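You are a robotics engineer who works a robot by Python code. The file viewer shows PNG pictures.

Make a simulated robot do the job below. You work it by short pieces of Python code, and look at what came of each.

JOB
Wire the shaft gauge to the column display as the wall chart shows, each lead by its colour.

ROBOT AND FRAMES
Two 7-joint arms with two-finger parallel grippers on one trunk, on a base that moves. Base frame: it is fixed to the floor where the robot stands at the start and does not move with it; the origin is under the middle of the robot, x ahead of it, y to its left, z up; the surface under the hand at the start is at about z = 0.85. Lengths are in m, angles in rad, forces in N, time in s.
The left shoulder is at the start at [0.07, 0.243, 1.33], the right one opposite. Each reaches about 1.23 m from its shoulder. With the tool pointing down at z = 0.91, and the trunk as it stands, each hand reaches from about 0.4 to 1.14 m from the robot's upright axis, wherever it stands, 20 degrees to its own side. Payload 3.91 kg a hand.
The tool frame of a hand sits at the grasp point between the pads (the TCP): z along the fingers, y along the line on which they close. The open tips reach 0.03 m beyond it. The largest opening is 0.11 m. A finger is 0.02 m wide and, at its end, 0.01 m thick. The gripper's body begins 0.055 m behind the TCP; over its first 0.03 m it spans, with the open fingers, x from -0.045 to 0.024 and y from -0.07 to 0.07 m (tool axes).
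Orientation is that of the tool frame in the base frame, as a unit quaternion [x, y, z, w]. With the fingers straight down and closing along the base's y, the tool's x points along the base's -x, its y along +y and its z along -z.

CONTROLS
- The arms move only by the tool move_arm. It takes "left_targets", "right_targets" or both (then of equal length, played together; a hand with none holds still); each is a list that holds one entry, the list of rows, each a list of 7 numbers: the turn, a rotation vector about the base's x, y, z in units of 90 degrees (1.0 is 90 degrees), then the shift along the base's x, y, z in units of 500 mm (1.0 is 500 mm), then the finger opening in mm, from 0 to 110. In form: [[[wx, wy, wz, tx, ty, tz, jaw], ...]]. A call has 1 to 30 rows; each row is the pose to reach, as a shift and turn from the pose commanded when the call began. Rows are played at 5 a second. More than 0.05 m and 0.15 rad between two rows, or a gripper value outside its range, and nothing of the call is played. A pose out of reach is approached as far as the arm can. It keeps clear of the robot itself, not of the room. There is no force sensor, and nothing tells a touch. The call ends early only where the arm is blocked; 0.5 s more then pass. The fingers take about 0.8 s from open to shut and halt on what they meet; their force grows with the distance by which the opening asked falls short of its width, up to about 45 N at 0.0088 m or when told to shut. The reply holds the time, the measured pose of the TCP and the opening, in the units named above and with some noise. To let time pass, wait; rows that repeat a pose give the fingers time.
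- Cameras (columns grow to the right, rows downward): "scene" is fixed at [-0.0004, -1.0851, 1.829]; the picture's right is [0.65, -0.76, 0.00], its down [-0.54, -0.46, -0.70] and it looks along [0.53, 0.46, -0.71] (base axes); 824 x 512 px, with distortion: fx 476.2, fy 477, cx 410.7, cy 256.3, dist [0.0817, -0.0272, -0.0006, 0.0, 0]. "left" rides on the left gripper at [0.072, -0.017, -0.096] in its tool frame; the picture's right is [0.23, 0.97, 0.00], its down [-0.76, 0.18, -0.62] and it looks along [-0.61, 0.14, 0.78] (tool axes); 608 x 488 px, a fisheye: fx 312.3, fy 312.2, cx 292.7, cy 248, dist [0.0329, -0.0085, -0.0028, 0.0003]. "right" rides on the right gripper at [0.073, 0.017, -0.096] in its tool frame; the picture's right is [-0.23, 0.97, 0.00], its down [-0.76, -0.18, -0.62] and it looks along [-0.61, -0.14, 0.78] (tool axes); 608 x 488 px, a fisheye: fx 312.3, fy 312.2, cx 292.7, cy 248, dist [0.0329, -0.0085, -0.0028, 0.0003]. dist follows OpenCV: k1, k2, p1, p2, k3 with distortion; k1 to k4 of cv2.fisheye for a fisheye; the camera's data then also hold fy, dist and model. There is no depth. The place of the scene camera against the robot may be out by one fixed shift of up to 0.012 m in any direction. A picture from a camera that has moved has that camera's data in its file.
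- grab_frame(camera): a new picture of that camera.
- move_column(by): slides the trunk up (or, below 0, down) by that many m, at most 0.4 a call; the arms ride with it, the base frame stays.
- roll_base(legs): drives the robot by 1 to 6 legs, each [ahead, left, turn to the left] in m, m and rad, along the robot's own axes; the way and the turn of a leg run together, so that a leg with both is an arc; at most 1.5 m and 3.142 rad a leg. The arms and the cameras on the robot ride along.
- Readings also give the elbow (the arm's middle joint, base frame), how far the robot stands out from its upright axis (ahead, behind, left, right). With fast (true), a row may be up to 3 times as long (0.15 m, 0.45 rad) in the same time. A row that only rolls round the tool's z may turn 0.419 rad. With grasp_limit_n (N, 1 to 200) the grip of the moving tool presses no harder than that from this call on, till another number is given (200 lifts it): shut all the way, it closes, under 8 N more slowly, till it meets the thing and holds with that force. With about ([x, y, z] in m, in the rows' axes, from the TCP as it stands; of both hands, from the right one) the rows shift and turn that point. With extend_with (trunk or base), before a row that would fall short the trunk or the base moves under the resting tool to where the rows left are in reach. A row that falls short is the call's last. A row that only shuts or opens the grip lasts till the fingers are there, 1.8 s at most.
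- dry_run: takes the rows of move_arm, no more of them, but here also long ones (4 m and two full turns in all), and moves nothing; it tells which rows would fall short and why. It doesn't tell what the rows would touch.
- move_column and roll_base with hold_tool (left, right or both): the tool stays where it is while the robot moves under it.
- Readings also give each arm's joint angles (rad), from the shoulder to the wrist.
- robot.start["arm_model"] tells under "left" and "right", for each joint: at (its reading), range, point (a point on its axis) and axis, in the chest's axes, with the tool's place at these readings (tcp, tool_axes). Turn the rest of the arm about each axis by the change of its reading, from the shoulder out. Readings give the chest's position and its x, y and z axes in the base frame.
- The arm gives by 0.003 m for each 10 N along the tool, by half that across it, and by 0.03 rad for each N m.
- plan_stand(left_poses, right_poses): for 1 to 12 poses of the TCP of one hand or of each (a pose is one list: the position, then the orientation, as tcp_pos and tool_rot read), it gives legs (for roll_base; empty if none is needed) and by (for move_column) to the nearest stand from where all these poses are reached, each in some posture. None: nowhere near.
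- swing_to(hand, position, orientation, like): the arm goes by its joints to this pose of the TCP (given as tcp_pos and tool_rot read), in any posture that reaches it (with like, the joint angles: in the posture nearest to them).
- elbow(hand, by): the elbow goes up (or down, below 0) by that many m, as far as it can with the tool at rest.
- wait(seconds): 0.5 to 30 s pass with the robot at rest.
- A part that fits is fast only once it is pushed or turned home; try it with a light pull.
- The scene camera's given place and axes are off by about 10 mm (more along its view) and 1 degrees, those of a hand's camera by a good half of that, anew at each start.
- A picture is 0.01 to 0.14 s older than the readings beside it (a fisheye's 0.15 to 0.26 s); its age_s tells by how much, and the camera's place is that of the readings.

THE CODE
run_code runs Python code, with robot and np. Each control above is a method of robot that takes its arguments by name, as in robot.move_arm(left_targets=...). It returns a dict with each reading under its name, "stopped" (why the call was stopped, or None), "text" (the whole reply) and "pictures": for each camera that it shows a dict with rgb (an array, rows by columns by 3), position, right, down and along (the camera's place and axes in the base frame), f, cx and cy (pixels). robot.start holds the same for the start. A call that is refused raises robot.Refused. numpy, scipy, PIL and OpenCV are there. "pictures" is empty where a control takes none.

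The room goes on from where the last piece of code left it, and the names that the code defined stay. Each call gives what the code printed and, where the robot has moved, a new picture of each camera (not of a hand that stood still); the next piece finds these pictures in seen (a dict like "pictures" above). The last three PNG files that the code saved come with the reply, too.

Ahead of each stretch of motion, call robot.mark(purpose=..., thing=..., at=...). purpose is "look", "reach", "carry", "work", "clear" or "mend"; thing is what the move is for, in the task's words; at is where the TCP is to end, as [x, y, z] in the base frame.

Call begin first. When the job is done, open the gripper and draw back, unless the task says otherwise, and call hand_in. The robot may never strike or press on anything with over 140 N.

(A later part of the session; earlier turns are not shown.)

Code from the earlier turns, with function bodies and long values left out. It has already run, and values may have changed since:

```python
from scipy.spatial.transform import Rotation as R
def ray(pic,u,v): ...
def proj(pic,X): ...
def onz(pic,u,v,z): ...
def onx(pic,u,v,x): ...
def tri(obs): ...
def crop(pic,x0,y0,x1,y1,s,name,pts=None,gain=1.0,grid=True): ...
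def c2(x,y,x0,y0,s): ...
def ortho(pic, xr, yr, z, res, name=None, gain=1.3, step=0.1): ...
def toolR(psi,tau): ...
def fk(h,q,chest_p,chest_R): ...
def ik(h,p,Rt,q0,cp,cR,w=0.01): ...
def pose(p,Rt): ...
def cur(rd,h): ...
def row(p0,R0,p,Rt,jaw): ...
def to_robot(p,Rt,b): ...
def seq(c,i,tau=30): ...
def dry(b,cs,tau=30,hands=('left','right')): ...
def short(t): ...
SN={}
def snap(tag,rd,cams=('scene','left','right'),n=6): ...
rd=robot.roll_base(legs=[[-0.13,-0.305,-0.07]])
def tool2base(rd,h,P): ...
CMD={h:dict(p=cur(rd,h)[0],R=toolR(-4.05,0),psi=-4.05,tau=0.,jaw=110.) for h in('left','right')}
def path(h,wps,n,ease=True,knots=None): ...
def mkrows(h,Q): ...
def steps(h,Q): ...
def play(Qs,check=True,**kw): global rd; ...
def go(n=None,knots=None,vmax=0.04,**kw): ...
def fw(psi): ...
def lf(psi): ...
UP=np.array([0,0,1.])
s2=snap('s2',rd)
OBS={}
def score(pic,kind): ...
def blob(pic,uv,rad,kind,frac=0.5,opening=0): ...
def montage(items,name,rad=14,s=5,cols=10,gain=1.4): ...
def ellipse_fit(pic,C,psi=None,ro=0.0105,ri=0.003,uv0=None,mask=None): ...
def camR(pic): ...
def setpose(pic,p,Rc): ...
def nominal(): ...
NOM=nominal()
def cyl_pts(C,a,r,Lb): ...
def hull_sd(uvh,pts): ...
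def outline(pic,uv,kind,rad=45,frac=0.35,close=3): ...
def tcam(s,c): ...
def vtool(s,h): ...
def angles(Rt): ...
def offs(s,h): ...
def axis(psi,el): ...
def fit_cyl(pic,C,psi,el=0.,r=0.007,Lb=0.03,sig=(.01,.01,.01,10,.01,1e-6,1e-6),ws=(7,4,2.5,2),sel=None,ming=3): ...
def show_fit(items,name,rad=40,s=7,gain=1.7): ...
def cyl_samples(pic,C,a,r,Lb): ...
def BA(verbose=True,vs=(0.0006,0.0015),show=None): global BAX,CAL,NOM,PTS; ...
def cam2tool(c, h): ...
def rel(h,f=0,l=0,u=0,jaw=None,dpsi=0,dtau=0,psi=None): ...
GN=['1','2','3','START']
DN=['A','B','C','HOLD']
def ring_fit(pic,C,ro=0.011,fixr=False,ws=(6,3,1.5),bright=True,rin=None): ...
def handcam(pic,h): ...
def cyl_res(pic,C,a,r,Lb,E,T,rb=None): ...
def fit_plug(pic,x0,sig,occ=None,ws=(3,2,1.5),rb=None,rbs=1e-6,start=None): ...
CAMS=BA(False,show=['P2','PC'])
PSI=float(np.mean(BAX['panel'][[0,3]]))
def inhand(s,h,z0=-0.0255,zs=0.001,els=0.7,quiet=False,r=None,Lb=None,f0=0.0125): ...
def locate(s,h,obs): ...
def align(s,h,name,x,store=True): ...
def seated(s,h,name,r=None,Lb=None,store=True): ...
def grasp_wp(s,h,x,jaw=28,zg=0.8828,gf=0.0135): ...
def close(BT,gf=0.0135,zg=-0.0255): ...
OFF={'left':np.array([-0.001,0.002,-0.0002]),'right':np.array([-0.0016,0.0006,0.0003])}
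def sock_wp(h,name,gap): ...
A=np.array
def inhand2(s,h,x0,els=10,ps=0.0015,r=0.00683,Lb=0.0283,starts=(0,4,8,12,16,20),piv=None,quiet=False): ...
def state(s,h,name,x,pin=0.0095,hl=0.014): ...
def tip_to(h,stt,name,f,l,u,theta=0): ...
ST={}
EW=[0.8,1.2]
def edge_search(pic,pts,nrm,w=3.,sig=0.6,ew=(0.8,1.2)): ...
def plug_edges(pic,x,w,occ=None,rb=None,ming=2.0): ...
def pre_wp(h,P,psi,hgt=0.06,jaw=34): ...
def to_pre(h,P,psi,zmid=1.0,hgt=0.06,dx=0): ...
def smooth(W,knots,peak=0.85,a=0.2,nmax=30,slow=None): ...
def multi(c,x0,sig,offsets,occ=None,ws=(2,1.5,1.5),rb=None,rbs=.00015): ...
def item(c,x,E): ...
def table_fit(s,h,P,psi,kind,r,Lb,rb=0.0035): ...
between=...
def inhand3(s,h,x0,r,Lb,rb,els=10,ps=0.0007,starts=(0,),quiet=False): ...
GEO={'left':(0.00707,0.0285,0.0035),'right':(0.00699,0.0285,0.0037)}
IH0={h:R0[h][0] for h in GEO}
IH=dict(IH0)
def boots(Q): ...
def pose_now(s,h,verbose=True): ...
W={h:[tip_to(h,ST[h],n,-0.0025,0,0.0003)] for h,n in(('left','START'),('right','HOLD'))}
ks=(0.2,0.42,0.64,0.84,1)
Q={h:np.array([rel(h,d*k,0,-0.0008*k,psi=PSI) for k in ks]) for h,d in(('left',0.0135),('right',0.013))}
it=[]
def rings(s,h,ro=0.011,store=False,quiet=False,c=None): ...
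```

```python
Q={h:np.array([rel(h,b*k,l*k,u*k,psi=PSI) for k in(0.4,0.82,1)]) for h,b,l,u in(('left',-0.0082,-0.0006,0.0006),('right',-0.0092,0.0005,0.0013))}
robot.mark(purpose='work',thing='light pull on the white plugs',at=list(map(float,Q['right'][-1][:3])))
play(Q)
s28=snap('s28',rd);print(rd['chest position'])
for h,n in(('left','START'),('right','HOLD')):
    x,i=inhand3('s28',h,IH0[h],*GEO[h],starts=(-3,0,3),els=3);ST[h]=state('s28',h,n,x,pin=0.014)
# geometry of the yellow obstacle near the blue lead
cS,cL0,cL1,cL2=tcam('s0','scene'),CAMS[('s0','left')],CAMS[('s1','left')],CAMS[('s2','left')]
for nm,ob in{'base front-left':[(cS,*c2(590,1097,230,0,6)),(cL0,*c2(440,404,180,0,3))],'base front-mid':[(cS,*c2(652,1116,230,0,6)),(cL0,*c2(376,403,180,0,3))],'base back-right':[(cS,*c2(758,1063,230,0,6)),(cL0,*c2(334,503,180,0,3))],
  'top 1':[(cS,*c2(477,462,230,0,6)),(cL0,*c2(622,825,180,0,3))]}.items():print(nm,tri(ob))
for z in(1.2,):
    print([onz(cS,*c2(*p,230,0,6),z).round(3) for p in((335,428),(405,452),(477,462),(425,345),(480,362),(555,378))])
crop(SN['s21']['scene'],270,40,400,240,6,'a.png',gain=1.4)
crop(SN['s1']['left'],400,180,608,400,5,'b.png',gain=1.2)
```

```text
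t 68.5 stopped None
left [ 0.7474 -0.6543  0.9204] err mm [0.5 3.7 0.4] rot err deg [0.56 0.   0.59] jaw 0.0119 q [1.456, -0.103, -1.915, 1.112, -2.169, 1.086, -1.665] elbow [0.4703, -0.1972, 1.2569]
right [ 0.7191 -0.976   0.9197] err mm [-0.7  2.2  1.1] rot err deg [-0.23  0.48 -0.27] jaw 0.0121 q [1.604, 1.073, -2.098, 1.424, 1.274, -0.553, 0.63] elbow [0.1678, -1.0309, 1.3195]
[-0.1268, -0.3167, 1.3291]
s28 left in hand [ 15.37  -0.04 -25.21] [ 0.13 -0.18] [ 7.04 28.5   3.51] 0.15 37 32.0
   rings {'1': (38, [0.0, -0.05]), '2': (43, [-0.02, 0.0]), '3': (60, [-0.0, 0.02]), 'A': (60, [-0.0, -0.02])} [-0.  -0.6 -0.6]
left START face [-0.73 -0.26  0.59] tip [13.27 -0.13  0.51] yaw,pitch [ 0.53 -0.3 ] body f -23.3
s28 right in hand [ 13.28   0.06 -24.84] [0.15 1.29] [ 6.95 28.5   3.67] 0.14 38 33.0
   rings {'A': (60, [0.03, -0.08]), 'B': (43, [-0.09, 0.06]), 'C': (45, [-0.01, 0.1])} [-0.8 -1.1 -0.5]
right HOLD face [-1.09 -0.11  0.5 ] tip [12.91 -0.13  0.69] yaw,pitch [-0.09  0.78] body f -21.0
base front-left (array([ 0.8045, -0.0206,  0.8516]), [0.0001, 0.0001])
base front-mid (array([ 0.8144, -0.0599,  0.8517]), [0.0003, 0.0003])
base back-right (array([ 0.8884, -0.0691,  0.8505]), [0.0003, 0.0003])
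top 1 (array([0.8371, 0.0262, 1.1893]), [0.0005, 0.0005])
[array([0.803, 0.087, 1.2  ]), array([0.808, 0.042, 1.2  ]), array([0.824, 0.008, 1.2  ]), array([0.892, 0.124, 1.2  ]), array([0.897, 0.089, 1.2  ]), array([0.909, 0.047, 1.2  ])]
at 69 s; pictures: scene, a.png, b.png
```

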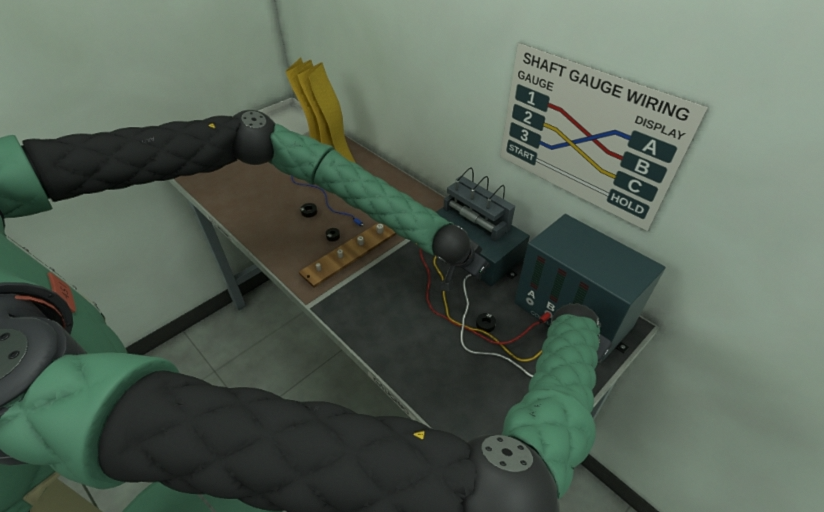

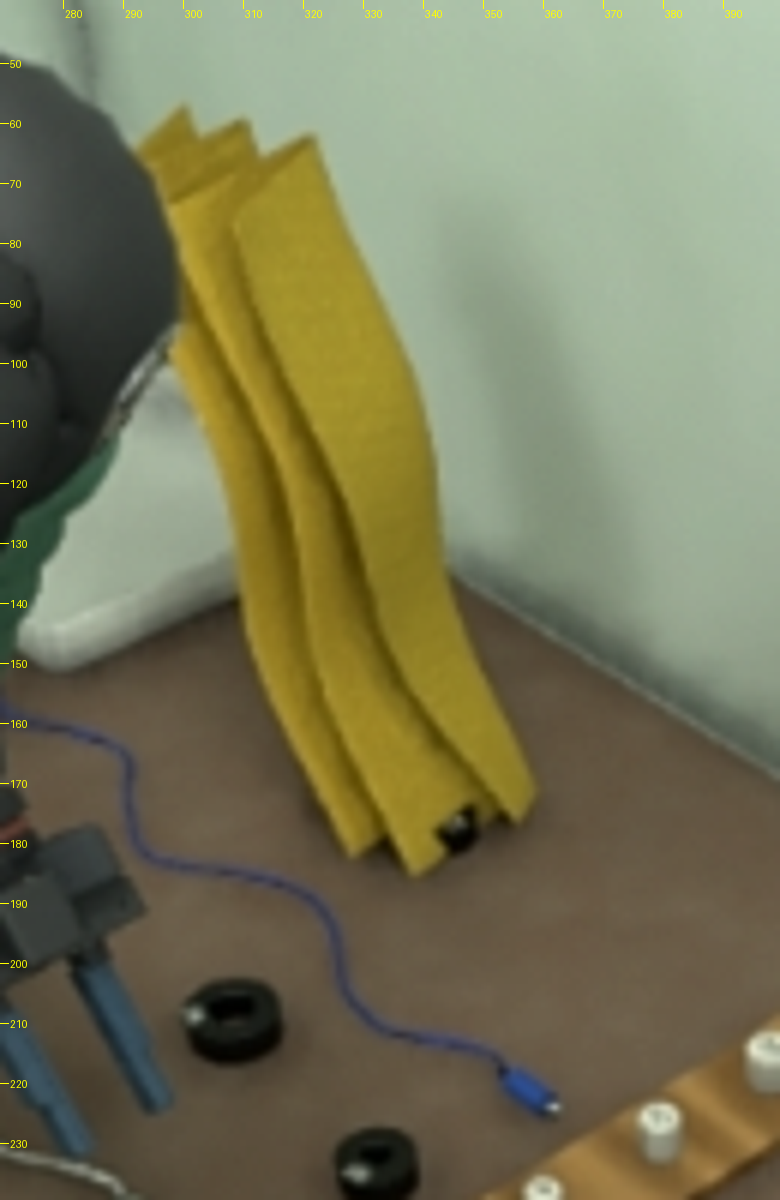

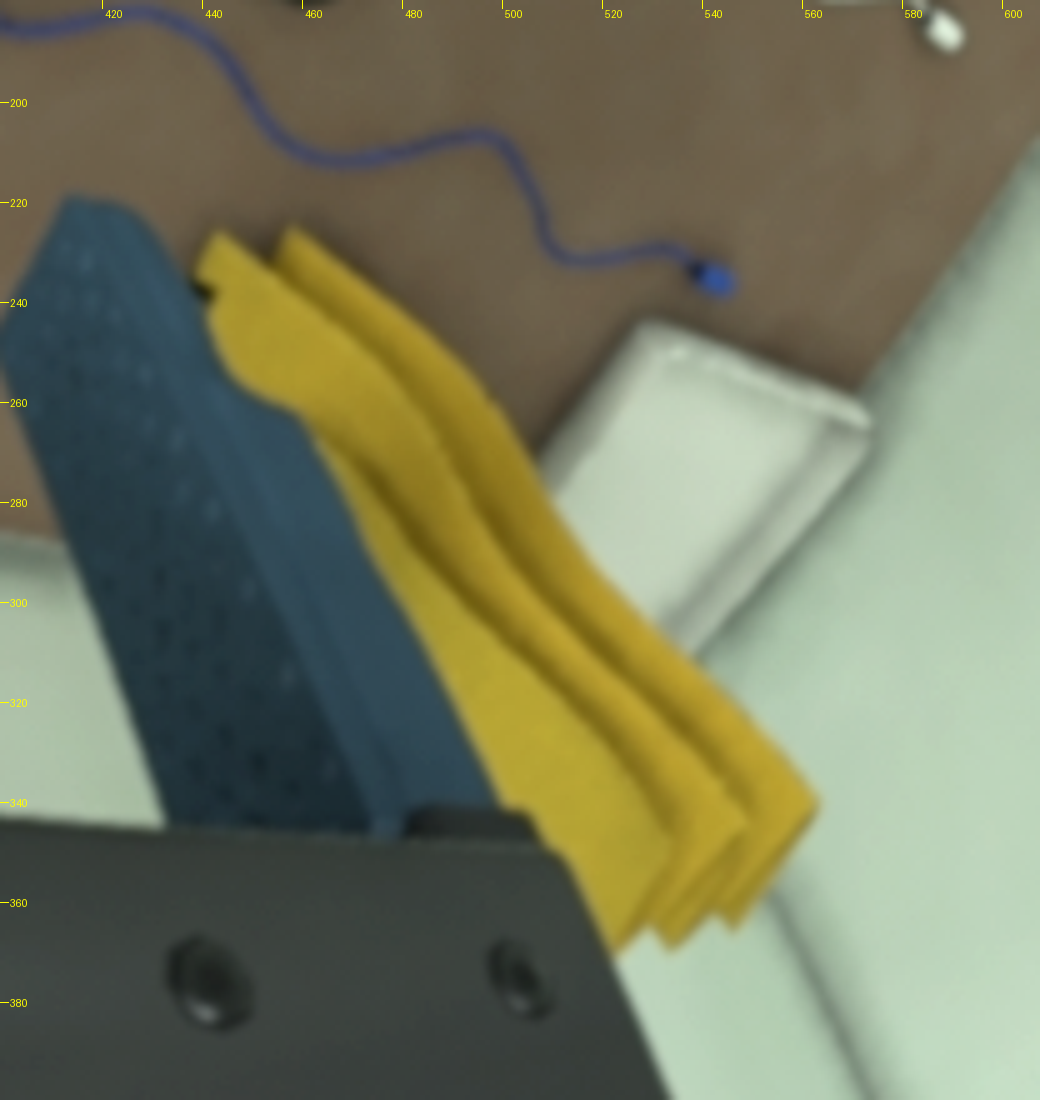

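```python
robot.mark(purpose='clear',thing='white lead',at=list(map(float,CMD['right']['p'])))
play({h:np.array([rel(h,jaw=32)]) for h in('left','right')})
s29=snap('s29',rd)
def seated(s,h,name,r,Lb,rb=0.0036):
    c=pose_now(s,h,False)[2]
    sc,x,E,T,e=multi(c,np.r_[PTS[name]-0.0142*fw(PSI),PSI,0,r,Lb],(.003,.003,.0001,1,1,.0003,.0005),[np.r_[fw(PSI)*d,0,0] for d in(-.002,0,.001)],rb=rb,rbs=.0003)
    F=np.stack([fw(PSI),lf(PSI),UP]);print(s,h,name,'seated: centre-socket',(F@(x[:3]-PTS[name])*1e3).round(2),x[3:5].round(2),(x[5:]*1e3).round(2),e.std().round(2))
    return item(c,x,E)
show_fit([seated('s29',h,n,*GEO[h]) for h,n in(('left','START'),('right','HOLD'))],'a.png',rad=45,s=7,gain=1.6)
sil=[(328,182.5),(319,166),(311,148),(309.5,133),(306.5,117),(302,104),(293,85),(285.5,71)]
EDGE=np.array([onx(cS,u,v,0.805) for u,v in sil]);print(EDGE.round(3))
crop(SN['s1']['left'],400,180,608,400,4,'b.png',gain=1.2,pts=proj(cL1,EDGE))
print('tray rim',tri([(cS,*c2(297,880,230,0,6)),(cL0,*c2(797,528,180,0,3))]),tri([(cS,*c2(62,712,230,0,6)),(cL0,*c2(1024,655,180,0,3))]))
crop(SN['s21']['left'],0,60,160,240,5,'c.png',gain=1.2)
```

```text
t 69.4 stopped None
left [ 0.7444 -0.6552  0.9209] err mm [-2.5  2.8  0.9] rot err deg [ 0.13 -0.37 -0.02] jaw 0.0321 q [1.459, -0.099, -1.916, 1.124, -2.178, 1.079, -1.66] elbow [0.4697, -0.1963, 1.2565]
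right [ 0.7177 -0.9759  0.9194] err mm [-2.1  2.3  0.8] rot err deg [0.17 0.13 0.34] jaw 0.0319 q [1.604, 1.079, -2.096, 1.431, 1.278, -0.543, 0.623] elbow [0.1646, -1.0342, 1.3195]
s29 left START seated: centre-socket [-13.61  -0.06   0.  ] [-5.35 -0.05] [ 7.02 28.67  3.55] 0.28
s29 right HOLD seated: centre-socket [-14.37  -0.03   0.  ] [-5.71  0.47] [ 6.94 28.75  3.65] 0.18
[[ 0.805 -0.021  0.851]
 [ 0.805  0.013  0.902]
 [ 0.805  0.038  0.96 ]
 [ 0.805  0.031  1.018]
 [ 0.805  0.03   1.073]
 [ 0.805  0.041  1.112]
 [ 0.805  0.067  1.163]
 [ 0.805  0.09   1.198]]
tray rim (array([0.8061, 0.2284, 0.887 ]), [0.0013, 0.0013]) (array([0.8389, 0.5001, 0.8794]), [0.0012, 0.0012])
at 69 s; pictures: scene, right, left, a.png, b.png, c.png
```

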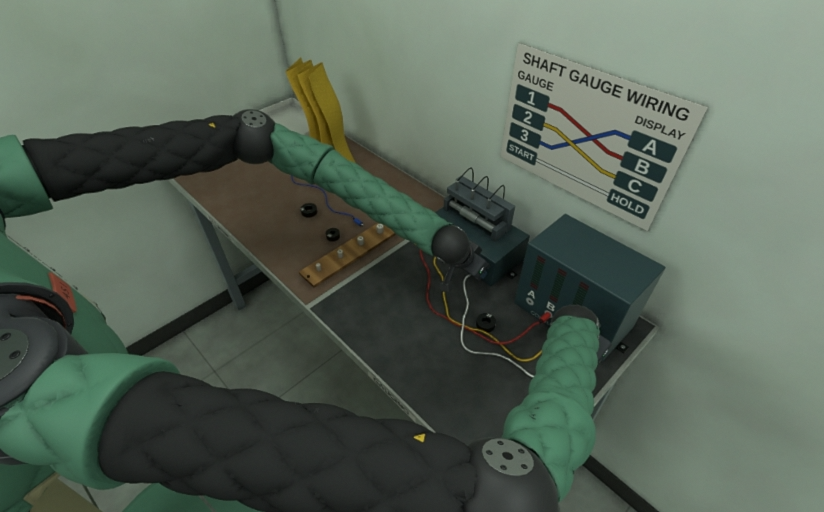

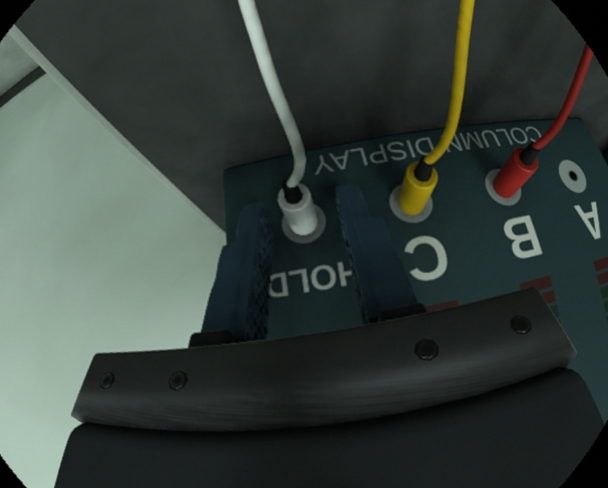

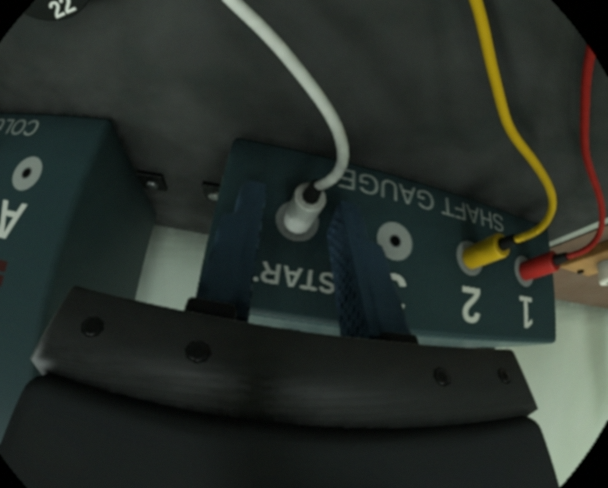

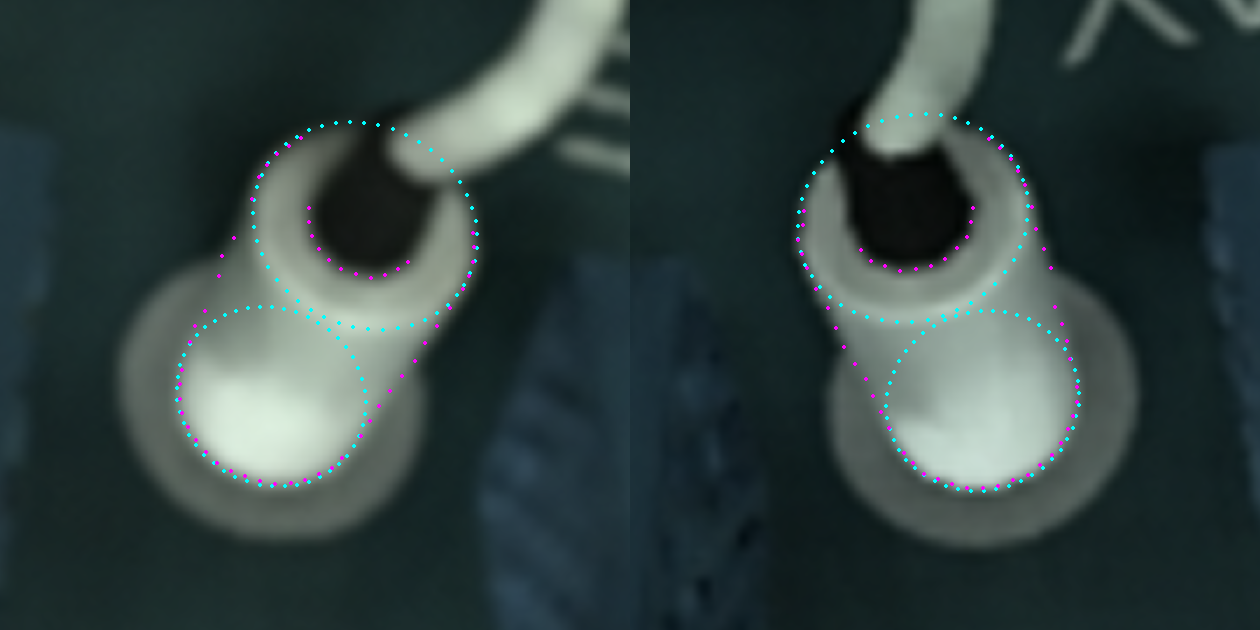

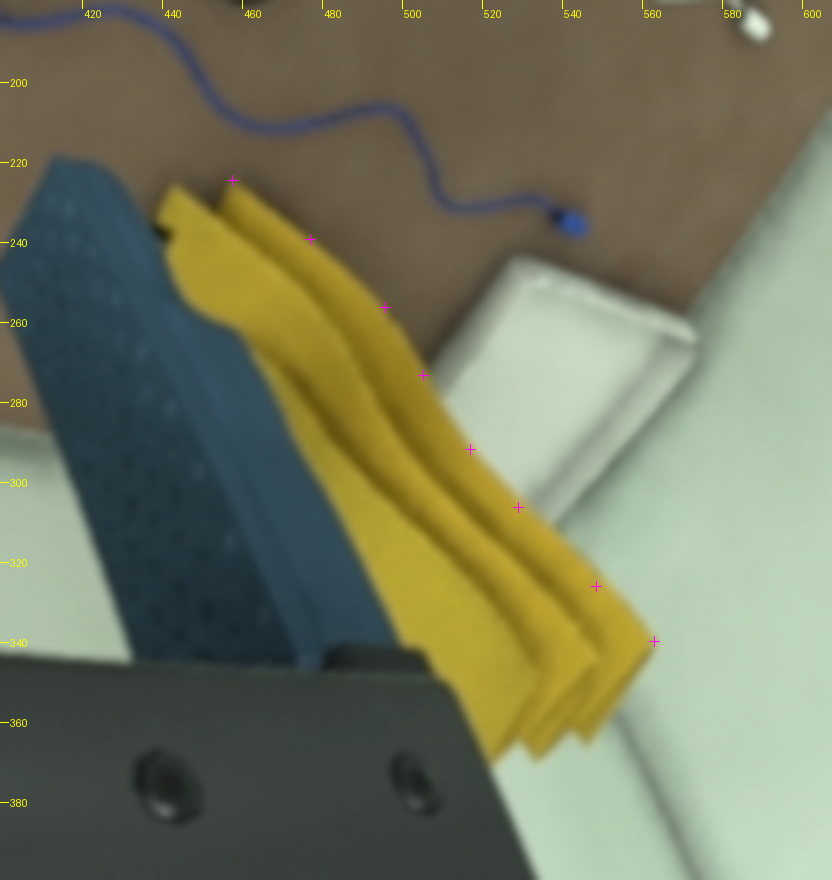

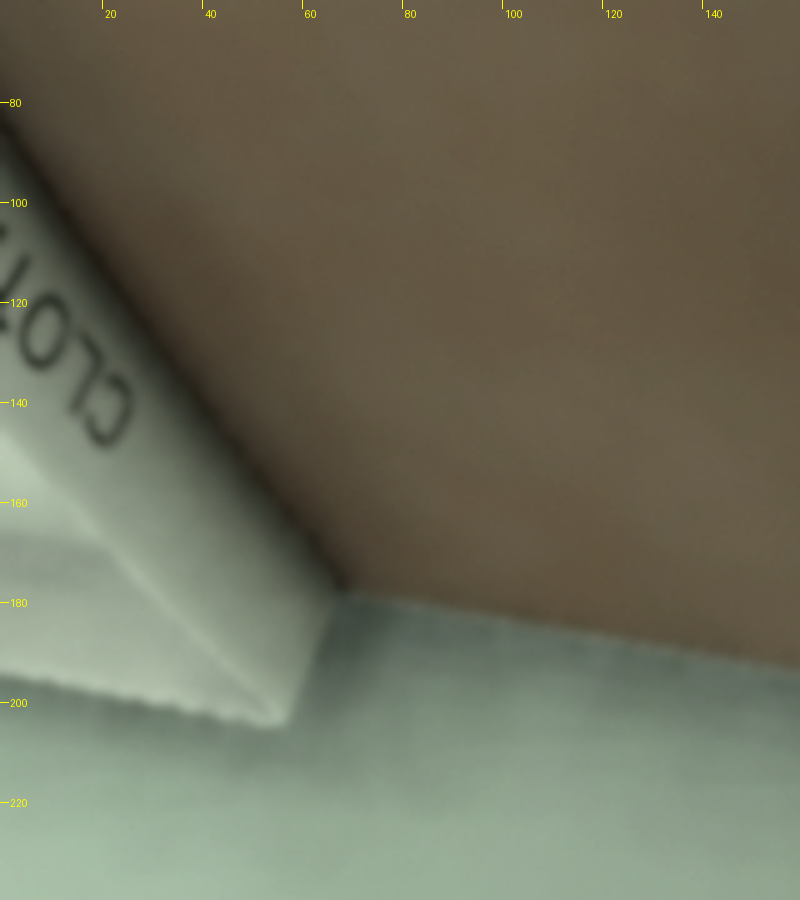

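```python
def toolcam(pic,h):
    p,Rc=NOM[h];d=CAL[h];return setpose(pic,p+Rc@d[:3],Rc@R.from_rotvec(d[3:]).as_matrix())
tc=toolcam(s2['left'],'left')
for uv in((231,183),(222.5,210.5),(209,211),(202,228),(178,292)):print(uv,(onx(tc,*uv,0.0096)*1e3).round(1))
it=[]
EW[:]=[0.1,1.4]
for h,n in(('left','1'),('left','2'),('right','B'),('right','C')):it.append(seated('s29',h,n,0.00683,0.0285))
show_fit(it,'a.png',rad=36,s=5,gain=1.6)
TAU=32.;GF=0.0142
def pre_wp(h,P,psi,hgt=0.06,jaw=34):
    return (np.array([P[0],P[1],0.882+hgt])-GF*fw(psi)-OFF[h],psi,TAU,jaw)
OFF={'left':np.array([-0.0008,0.0018,0.0002]),'right':np.array([-0.0015,0.002,0.0008])}
cl,cr=CMD['left'],CMD['right']
el,er=pre_wp('left',PTS['bL'],85,0.058,26),pre_wp('right',PTS['bR'],-95,0.058,30)
W={'left':[(cl['p']-0.03*fw(PSI)+0.045*UP,PSI,34,32),(A([0.635,-0.25,1.01]),35,32,30),(A([0.66,0.15,0.99]),75,TAU,26),(el[0]+[-0.04,-0.008,0.012],84,TAU,26),el],
   'right':[(cr['p']-0.03*fw(PSI)+0.045*UP,PSI,34,32),(A([0.615,-0.66,1.01]),-40,32,30),(A([0.665,-0.335,1.0]),-83,TAU,30),(er[0]+[-0.015,-0.012,0.022],-93,TAU,30),er]}
kn=[0.055,0.45,0.83,0.96,1]
Q=smooth(W,kn,a=0.15)
print(robot.dry_run(**{h+'_targets':[mkrows(h,Q[h])] for h in W})['text'])
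HANDPTS=np.array([[x,y,z] for x in(-.045,.024) for y in(-.075,.075) for z in(-.055,-.11)]+[[0.095,y,-0.085] for y in(-.04,.04)]+[[x,y,.03] for x in(-.01,.01) for y in(-.03,.03)])
def hand_pts(q):
    Rt=toolR(q[3],q[4]);return q[:3]+HANDPTS@Rt.T,q[:3]-0.19*Rt[:,2]
SC=np.vstack([np.array([np.interp(np.linspace(0,7,40),range(8),EDGE[:,k]) for k in range(3)]).T+[dx,dy,0] for dx,dy in((0,0),(0.005,-0.04),(0.02,-0.08),(0.045,0.02),(0.09,0.04))])
def clear(Q):
    for i in range(len(Q['left'])):
        o=[]
        for h in Q:
            P_,w=hand_pts(Q[h][i]);o+=[np.linalg.norm(P_[:,None]-SC,axis=2).min(),np.linalg.norm(w-SC,axis=1).min()-0.045,P_[:,0].max(),P_[:,2].min()]
        print(i,Q['left'][i][:4].round(3),Q['right'][i][:4].round(3),np.round(o,3),np.linalg.norm(hand_pts(Q['left'][i])[1]-hand_pts(Q['right'][i])[1]).round(2))
clear(Q)
```

```text
(231, 183) [  9.6 -31.6  24.2]
(222.5, 210.5) [  9.6 -31.    2.1]
(209, 211) [  9.6 -35.6   0.1]
(202, 228) [  9.6 -35.6 -10.6]
(178, 292) [  9.6 -35.4 -39.9]
s29 left 1 seated: centre-socket [-13.57   1.11  -0.  ] [-4.87  1.29] [ 6.65 27.98  3.23] 0.25
s29 left 2 seated: centre-socket [-13.76   0.66   0.  ] [-4.15  0.12] [ 6.86 28.41  3.48] 0.23
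s29 right B seated: centre-socket [-13.71   0.43   0.  ] [-4.94  0.37] [ 6.81 28.63  3.72] 0.21
s29 right C seated: centre-socket [-13.46   0.36   0.01] [-5.57 -0.44] [ 6.86 28.74  3.69] 0.19
rows 30 [array([0.042, 0.075]), array([0.036, 0.081])]
every row is in reach
0 [ 0.744 -0.658  0.924 -5.565] [ 0.717 -0.978  0.923 -5.565] [0.505 0.577 0.772 0.893 0.819 0.877 0.745 0.892] 0.32
1 [ 0.737 -0.658  0.936 -5.565] [ 0.71  -0.978  0.934 -5.565] [0.509 0.584 0.765 0.905 0.822 0.882 0.738 0.904] 0.32
2 [ 0.725 -0.656  0.955 -5.565] [ 0.698 -0.977  0.954 -5.565] [0.516 0.588 0.753 0.925 0.826 0.889 0.725 0.923] 0.32
3 [ 0.704 -0.644  0.974 -4.763] [ 0.677 -0.966  0.973 -6.207] [0.518 0.587 0.731 0.944 0.823 0.889 0.705 0.943] 0.32
4 [ 0.686 -0.609  0.985 -1.444] [ 0.661 -0.939  0.984 -8.884] [0.497 0.568 0.712 0.955 0.801 0.868 0.691 0.954] 0.32
5 [ 0.674 -0.57   0.992  2.468] [  0.65   -0.909   0.991 -12.064] [0.469 0.544 0.701 0.961 0.773 0.84  0.681 0.961] 0.31
6 [ 0.665 -0.53   0.997  6.541] [  0.642  -0.878   0.996 -15.403] [0.436 0.52  0.693 0.966 0.745 0.808 0.674 0.966] 0.31
7 [ 0.657 -0.489  1.001 10.692] [  0.635  -0.846   1.    -18.835] [0.404 0.494 0.687 0.97  0.716 0.775 0.668 0.97 ] 0.31
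8 [ 0.651 -0.448  1.004 14.887] [  0.629  -0.814   1.003 -22.339] [0.373 0.468 0.682 0.973 0.687 0.742 0.665 0.973] 0.3
9 [ 0.646 -0.406  1.006 19.107] [  0.624  -0.782   1.006 -25.906] [0.344 0.442 0.679 0.975 0.657 0.709 0.665 0.975] 0.3
10 [ 0.641 -0.365  1.008 23.34 ] [  0.62   -0.75    1.008 -29.536] [0.317 0.416 0.679 0.977 0.628 0.675 0.665 0.977] 0.3
11 [ 0.638 -0.323  1.009 27.575] [  0.617  -0.718   1.009 -33.237] [0.292 0.389 0.68  0.978 0.599 0.641 0.666 0.978] 0.29
12 [ 0.636 -0.282  1.01  31.799] [  0.616  -0.685   1.01  -37.027] [0.269 0.363 0.683 0.979 0.569 0.607 0.668 0.979] 0.29
13 [ 0.635 -0.24   1.01  35.992] [  0.615  -0.652   1.01  -40.947] [0.243 0.335 0.686 0.979 0.539 0.571 0.671 0.979] 0.29
14 [ 0.635 -0.198  1.01  40.21 ] [  0.616  -0.619   1.01  -45.102] [0.219 0.308 0.691 0.979 0.507 0.535 0.676 0.979] 0.28
15 [ 0.636 -0.157  1.009 44.466] [  0.618  -0.586   1.01  -49.463] [0.189 0.282 0.695 0.978 0.473 0.498 0.681 0.979] 0.28
16 [ 0.638 -0.115  1.008 48.738] [  0.622  -0.553   1.009 -53.971] [0.165 0.256 0.7   0.977 0.439 0.461 0.688 0.978] 0.28
17 [ 0.639 -0.073  1.006 53.006] [  0.626  -0.519   1.008 -58.576] [0.135 0.232 0.705 0.975 0.404 0.424 0.695 0.978] 0.28
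18 [ 0.642 -0.032  1.004 57.253] [  0.632  -0.486   1.007 -63.232] [0.115 0.21  0.71  0.973 0.37  0.386 0.703 0.977] 0.28
19 [ 0.645  0.01   1.002 61.456] [  0.638  -0.452   1.006 -67.896] [0.096 0.188 0.715 0.971 0.336 0.349 0.711 0.976] 0.28
20 [ 0.648  0.051  0.999 65.593] [  0.645  -0.418   1.005 -72.517] [0.085 0.167 0.72  0.968 0.298 0.311 0.719 0.974] 0.28
21 [ 0.652  0.093  0.996 69.631] [  0.653  -0.384   1.003 -77.036] [0.089 0.149 0.726 0.965 0.26  0.273 0.728 0.972] 0.28
22 [ 0.658  0.134  0.992 73.525] [  0.661  -0.349   1.001 -81.372] [0.095 0.132 0.732 0.961 0.222 0.235 0.737 0.97 ] 0.29
23 [ 0.667  0.174  0.986 77.095] [  0.672  -0.314   0.997 -85.229] [0.097 0.117 0.742 0.955 0.184 0.197 0.747 0.966] 0.29
24 [ 0.686  0.209  0.975 80.048] [  0.685  -0.284   0.987 -88.272] [0.107 0.101 0.761 0.944 0.15  0.161 0.76  0.957] 0.29
25 [ 0.711  0.239  0.962 82.488] [  0.7    -0.258   0.974 -90.937] [0.102 0.09  0.786 0.932 0.119 0.127 0.776 0.943] 0.3
26 [ 0.736  0.255  0.951 84.036] [  0.713  -0.241   0.961 -93.062] [0.098 0.083 0.812 0.921 0.097 0.101 0.792 0.93 ] 0.29
27 [ 0.758  0.26   0.945 84.687] [  0.722  -0.233   0.949 -94.255] [0.097 0.078 0.833 0.914 0.086 0.086 0.802 0.918] 0.29
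28 [ 0.771  0.262  0.941 84.936] [  0.726  -0.23    0.942 -94.821] [0.091 0.075 0.847 0.91  0.079 0.079 0.808 0.911] 0.29
29 [ 0.776  0.263  0.94  85.   ] [  0.728  -0.229   0.939 -95.   ] [0.089 0.075 0.851 0.909 0.076 0.077 0.809 0.908] 0.29
at 69 s; pictures: scene, a.png
```

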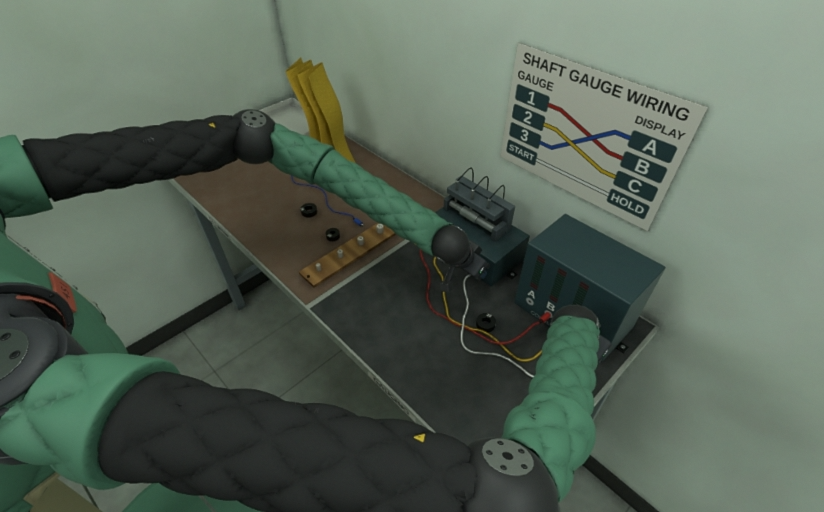

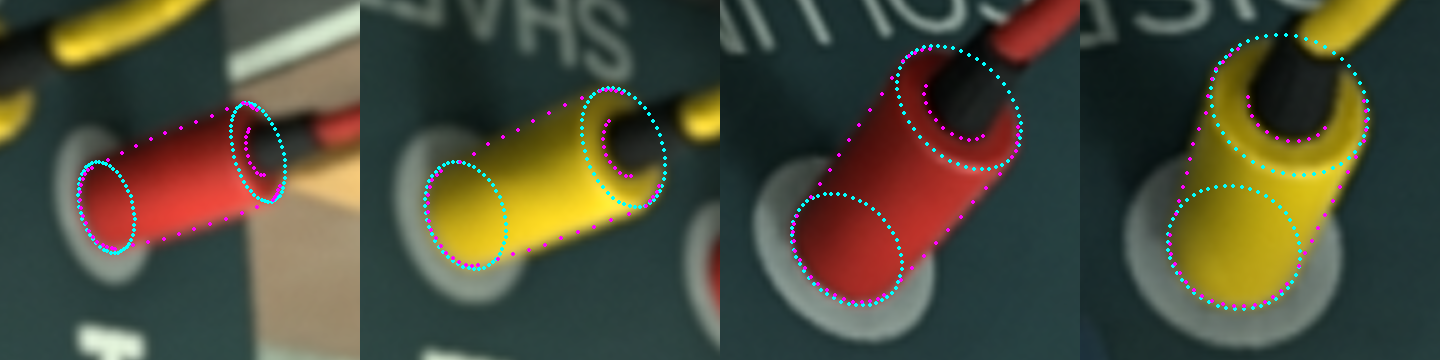

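```python
robot.mark(purpose='reach',thing='both plugs of the blue lead',at=list(map(float,er[0])))
if play(Q):
    s30=snap('s30',rd)
    EW[:]=[0.3,1.4]
    TF={h:table_fit('s30',h,PTS[n],ps,'blue',0.00685,0.0284,0.0036) for h,n,ps in(('left','bL',85),('right','bR',-95))}
    show_fit([TF[h][1] for h in TF],'a.png',rad=36,s=9,gain=1.8)
    crop(s30['left'],100,40,400,300,4,'b.png',gain=1.4)
```

```text
t 76.6 stopped None
left [0.7738 0.2649 0.9422] err mm [-1.8  2.3  2.4] rot err deg [-0.09  0.37  0.21] jaw 0.026 q [1.557, 0.942, -1.976, 1.325, -2.007, 1.4, -1.061] elbow [0.3242, 0.3197, 1.3081]
right [ 0.7257 -0.2267  0.9388] err mm [-2.   2.3 -0.4] rot err deg [0.04 0.27 0.37] jaw 0.0303 q [1.412, -0.045, -1.772, 1.049, 1.286, -1.822, 2.698] elbow [0.4452, -0.529, 1.2349]
s30 left table fit [0.7757 0.2781 0.8567] 84.14 [ 6.85 28.18  3.51] 0.15 56 47.7
s30 right table fit [ 0.725  -0.2409  0.8568] -96.04 [ 6.79 28.27  3.68] 0.12 56 50.6
at 77 s; pictures: scene, right, left, a.png, b.png
```

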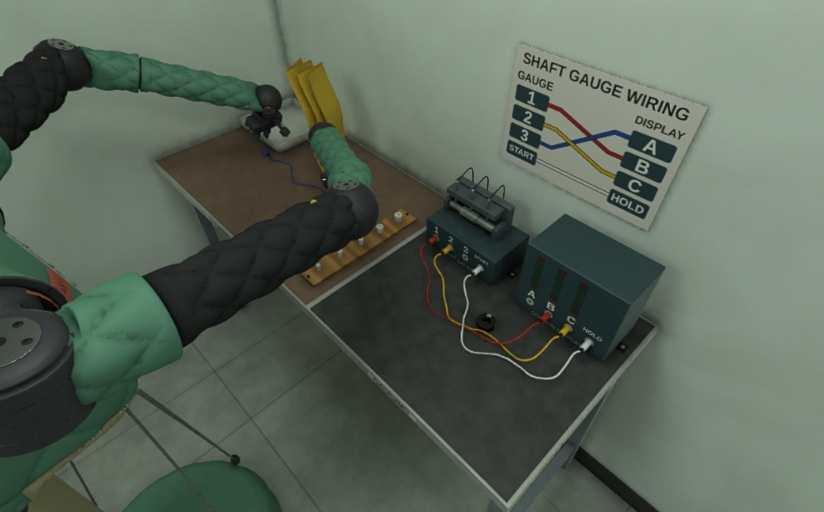

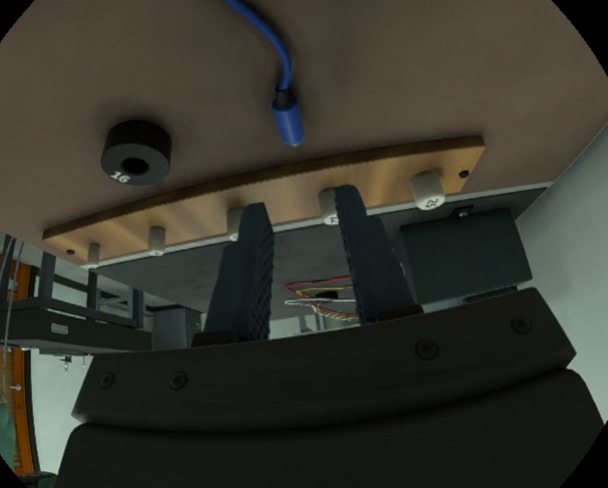

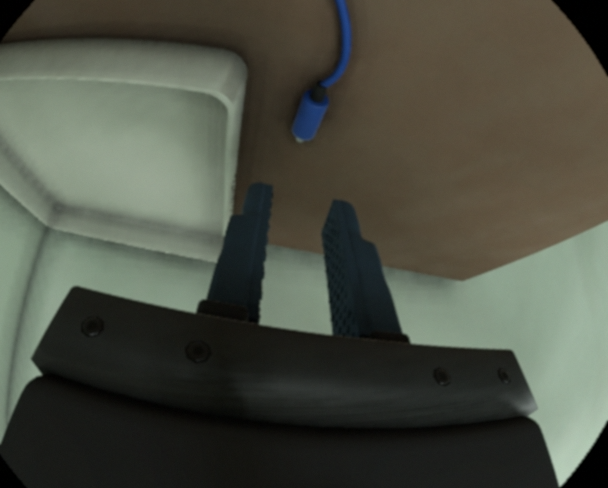

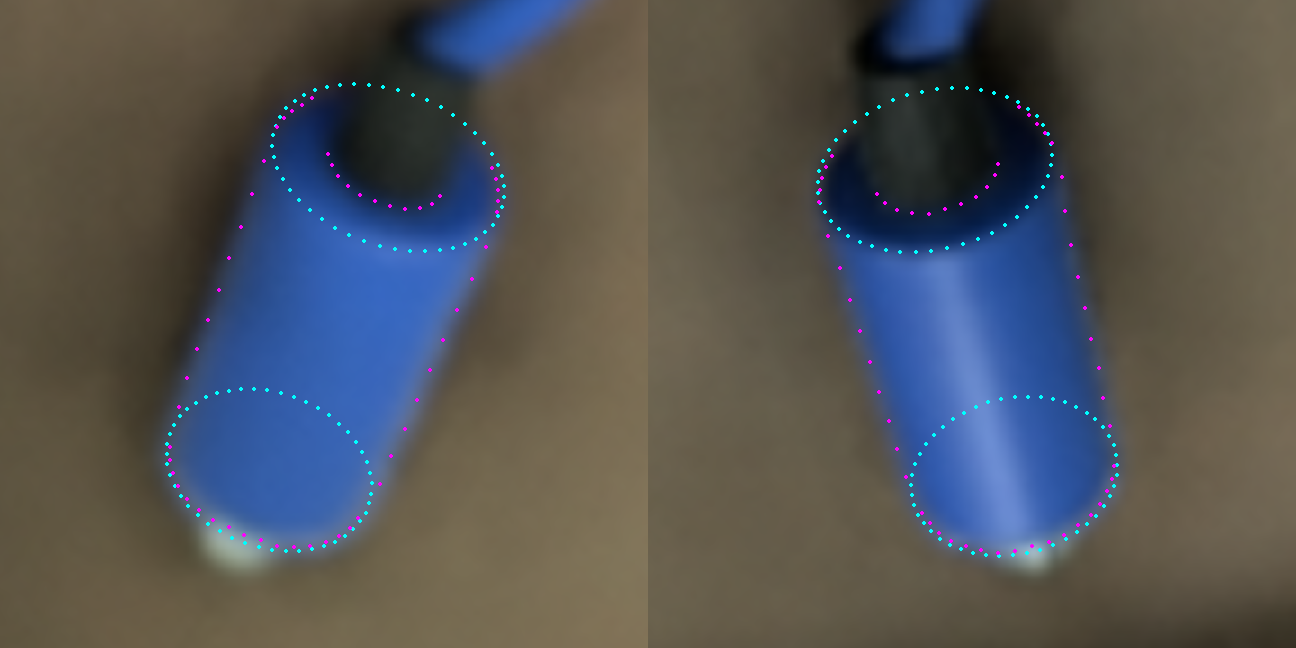

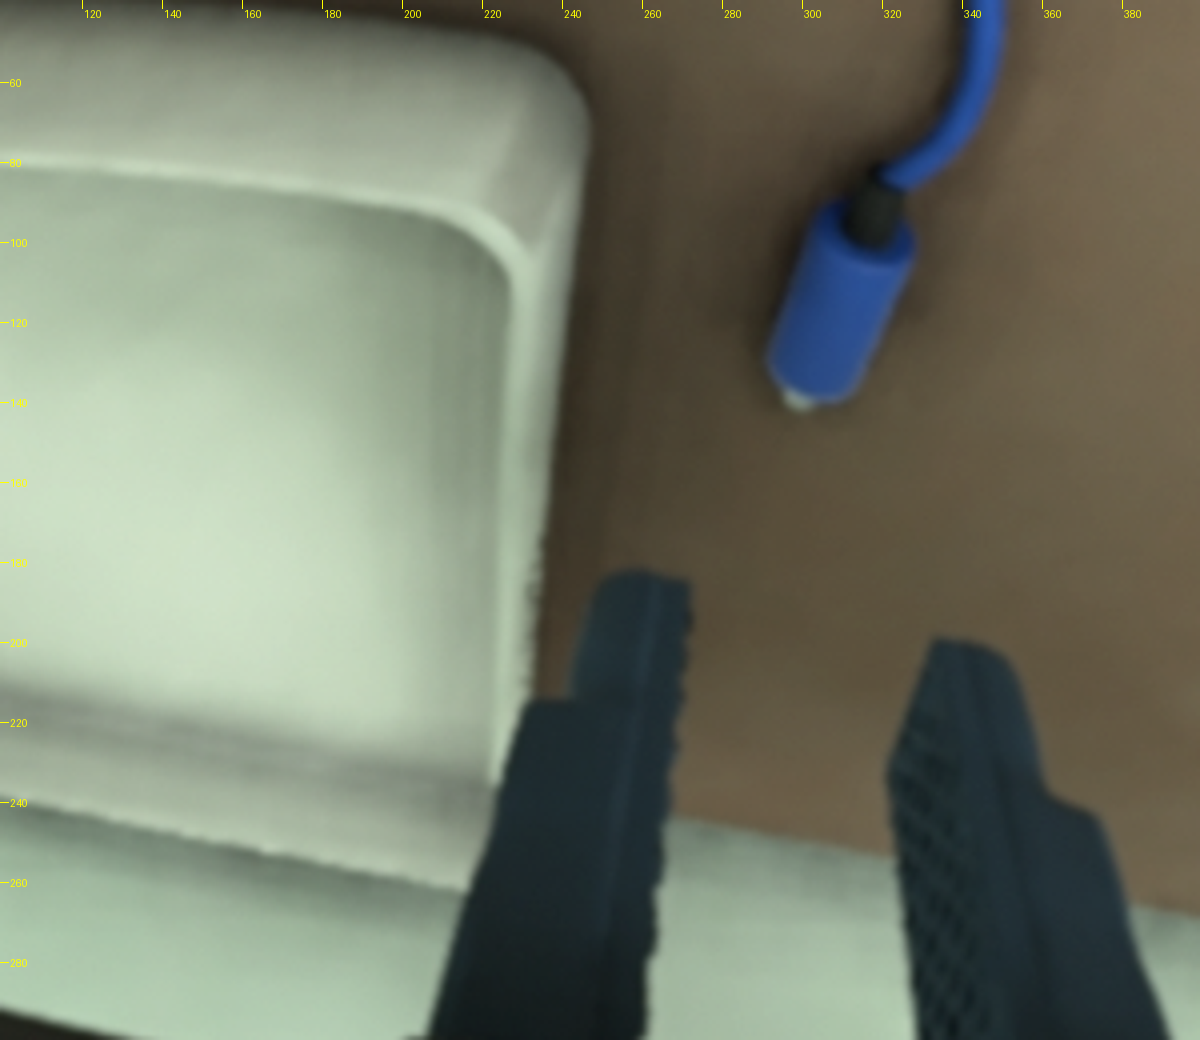

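```python
c=tcam('s30','left');x=TF['left'][0]
gaps=[(onz(c,*uv,z)-x[:3])@lf(x[3]) for uv in((233,110),(230,160),(227,210)) for z in(0.88,0.89)];print(np.round(gaps,4))
print(tri([(c,226,99),(cS,*c2(297,880,230,0,6)),(cL0,*c2(797,528,180,0,3))]))
assert max(gaps)<-0.029
W={h:[grasp_wp('s30',h,TF[h][0],jaw=j,zg=0.8816,gf=GF)] for h,j in(('left',22),('right',26))}
robot.mark(purpose='reach',thing='both plugs of the blue lead',at=list(map(float,W['right'][0][0])))
if go(n=5,**W):
    s31=snap('s31',rd)
    BT={h:between('s31',h,0.00683,0.0285,0.0036) for h in TF}
    show_fit([BT[h][1] for h in TF],'a.png',rad=45,s=7,gain=2)
```

```text
[-0.038  -0.0363 -0.0374 -0.0358 -0.0373 -0.0357]
(array([0.8081, 0.2326, 0.8885]), [0.0082, 0.0043, 0.0045])
rows 5
t 78.0 stopped None
left [0.775  0.2641 0.8813] err mm [-1.1  2.3  0. ] rot err deg [0.09 0.06 0.18] jaw 0.0224 q [1.48, 0.906, -1.981, 1.269, -2.032, 1.325, -1.042] elbow [0.3302, 0.3059, 1.2817]
right [ 0.7273 -0.2276  0.8819] err mm [-1.2  1.6  0.2] rot err deg [-0.41  0.11  0.02] jaw 0.0263 q [1.347, -0.079, -1.799, 0.958, 1.257, -1.773, 2.7] elbow [0.4372, -0.5167, 1.2022]
s31 left between [ 13.39   1.56 -25.87] prior z -25.16 [-0.22 -0.1 ] [ 6.83 28.44  3.63] 0.21 56
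s31 right between [ 12.61  -0.43 -26.25] prior z -25.63 [ 0.35 -0.06] [ 6.75 28.5   3.76] 0.18 56
at 78 s; pictures: scene, right, left, a.png
```

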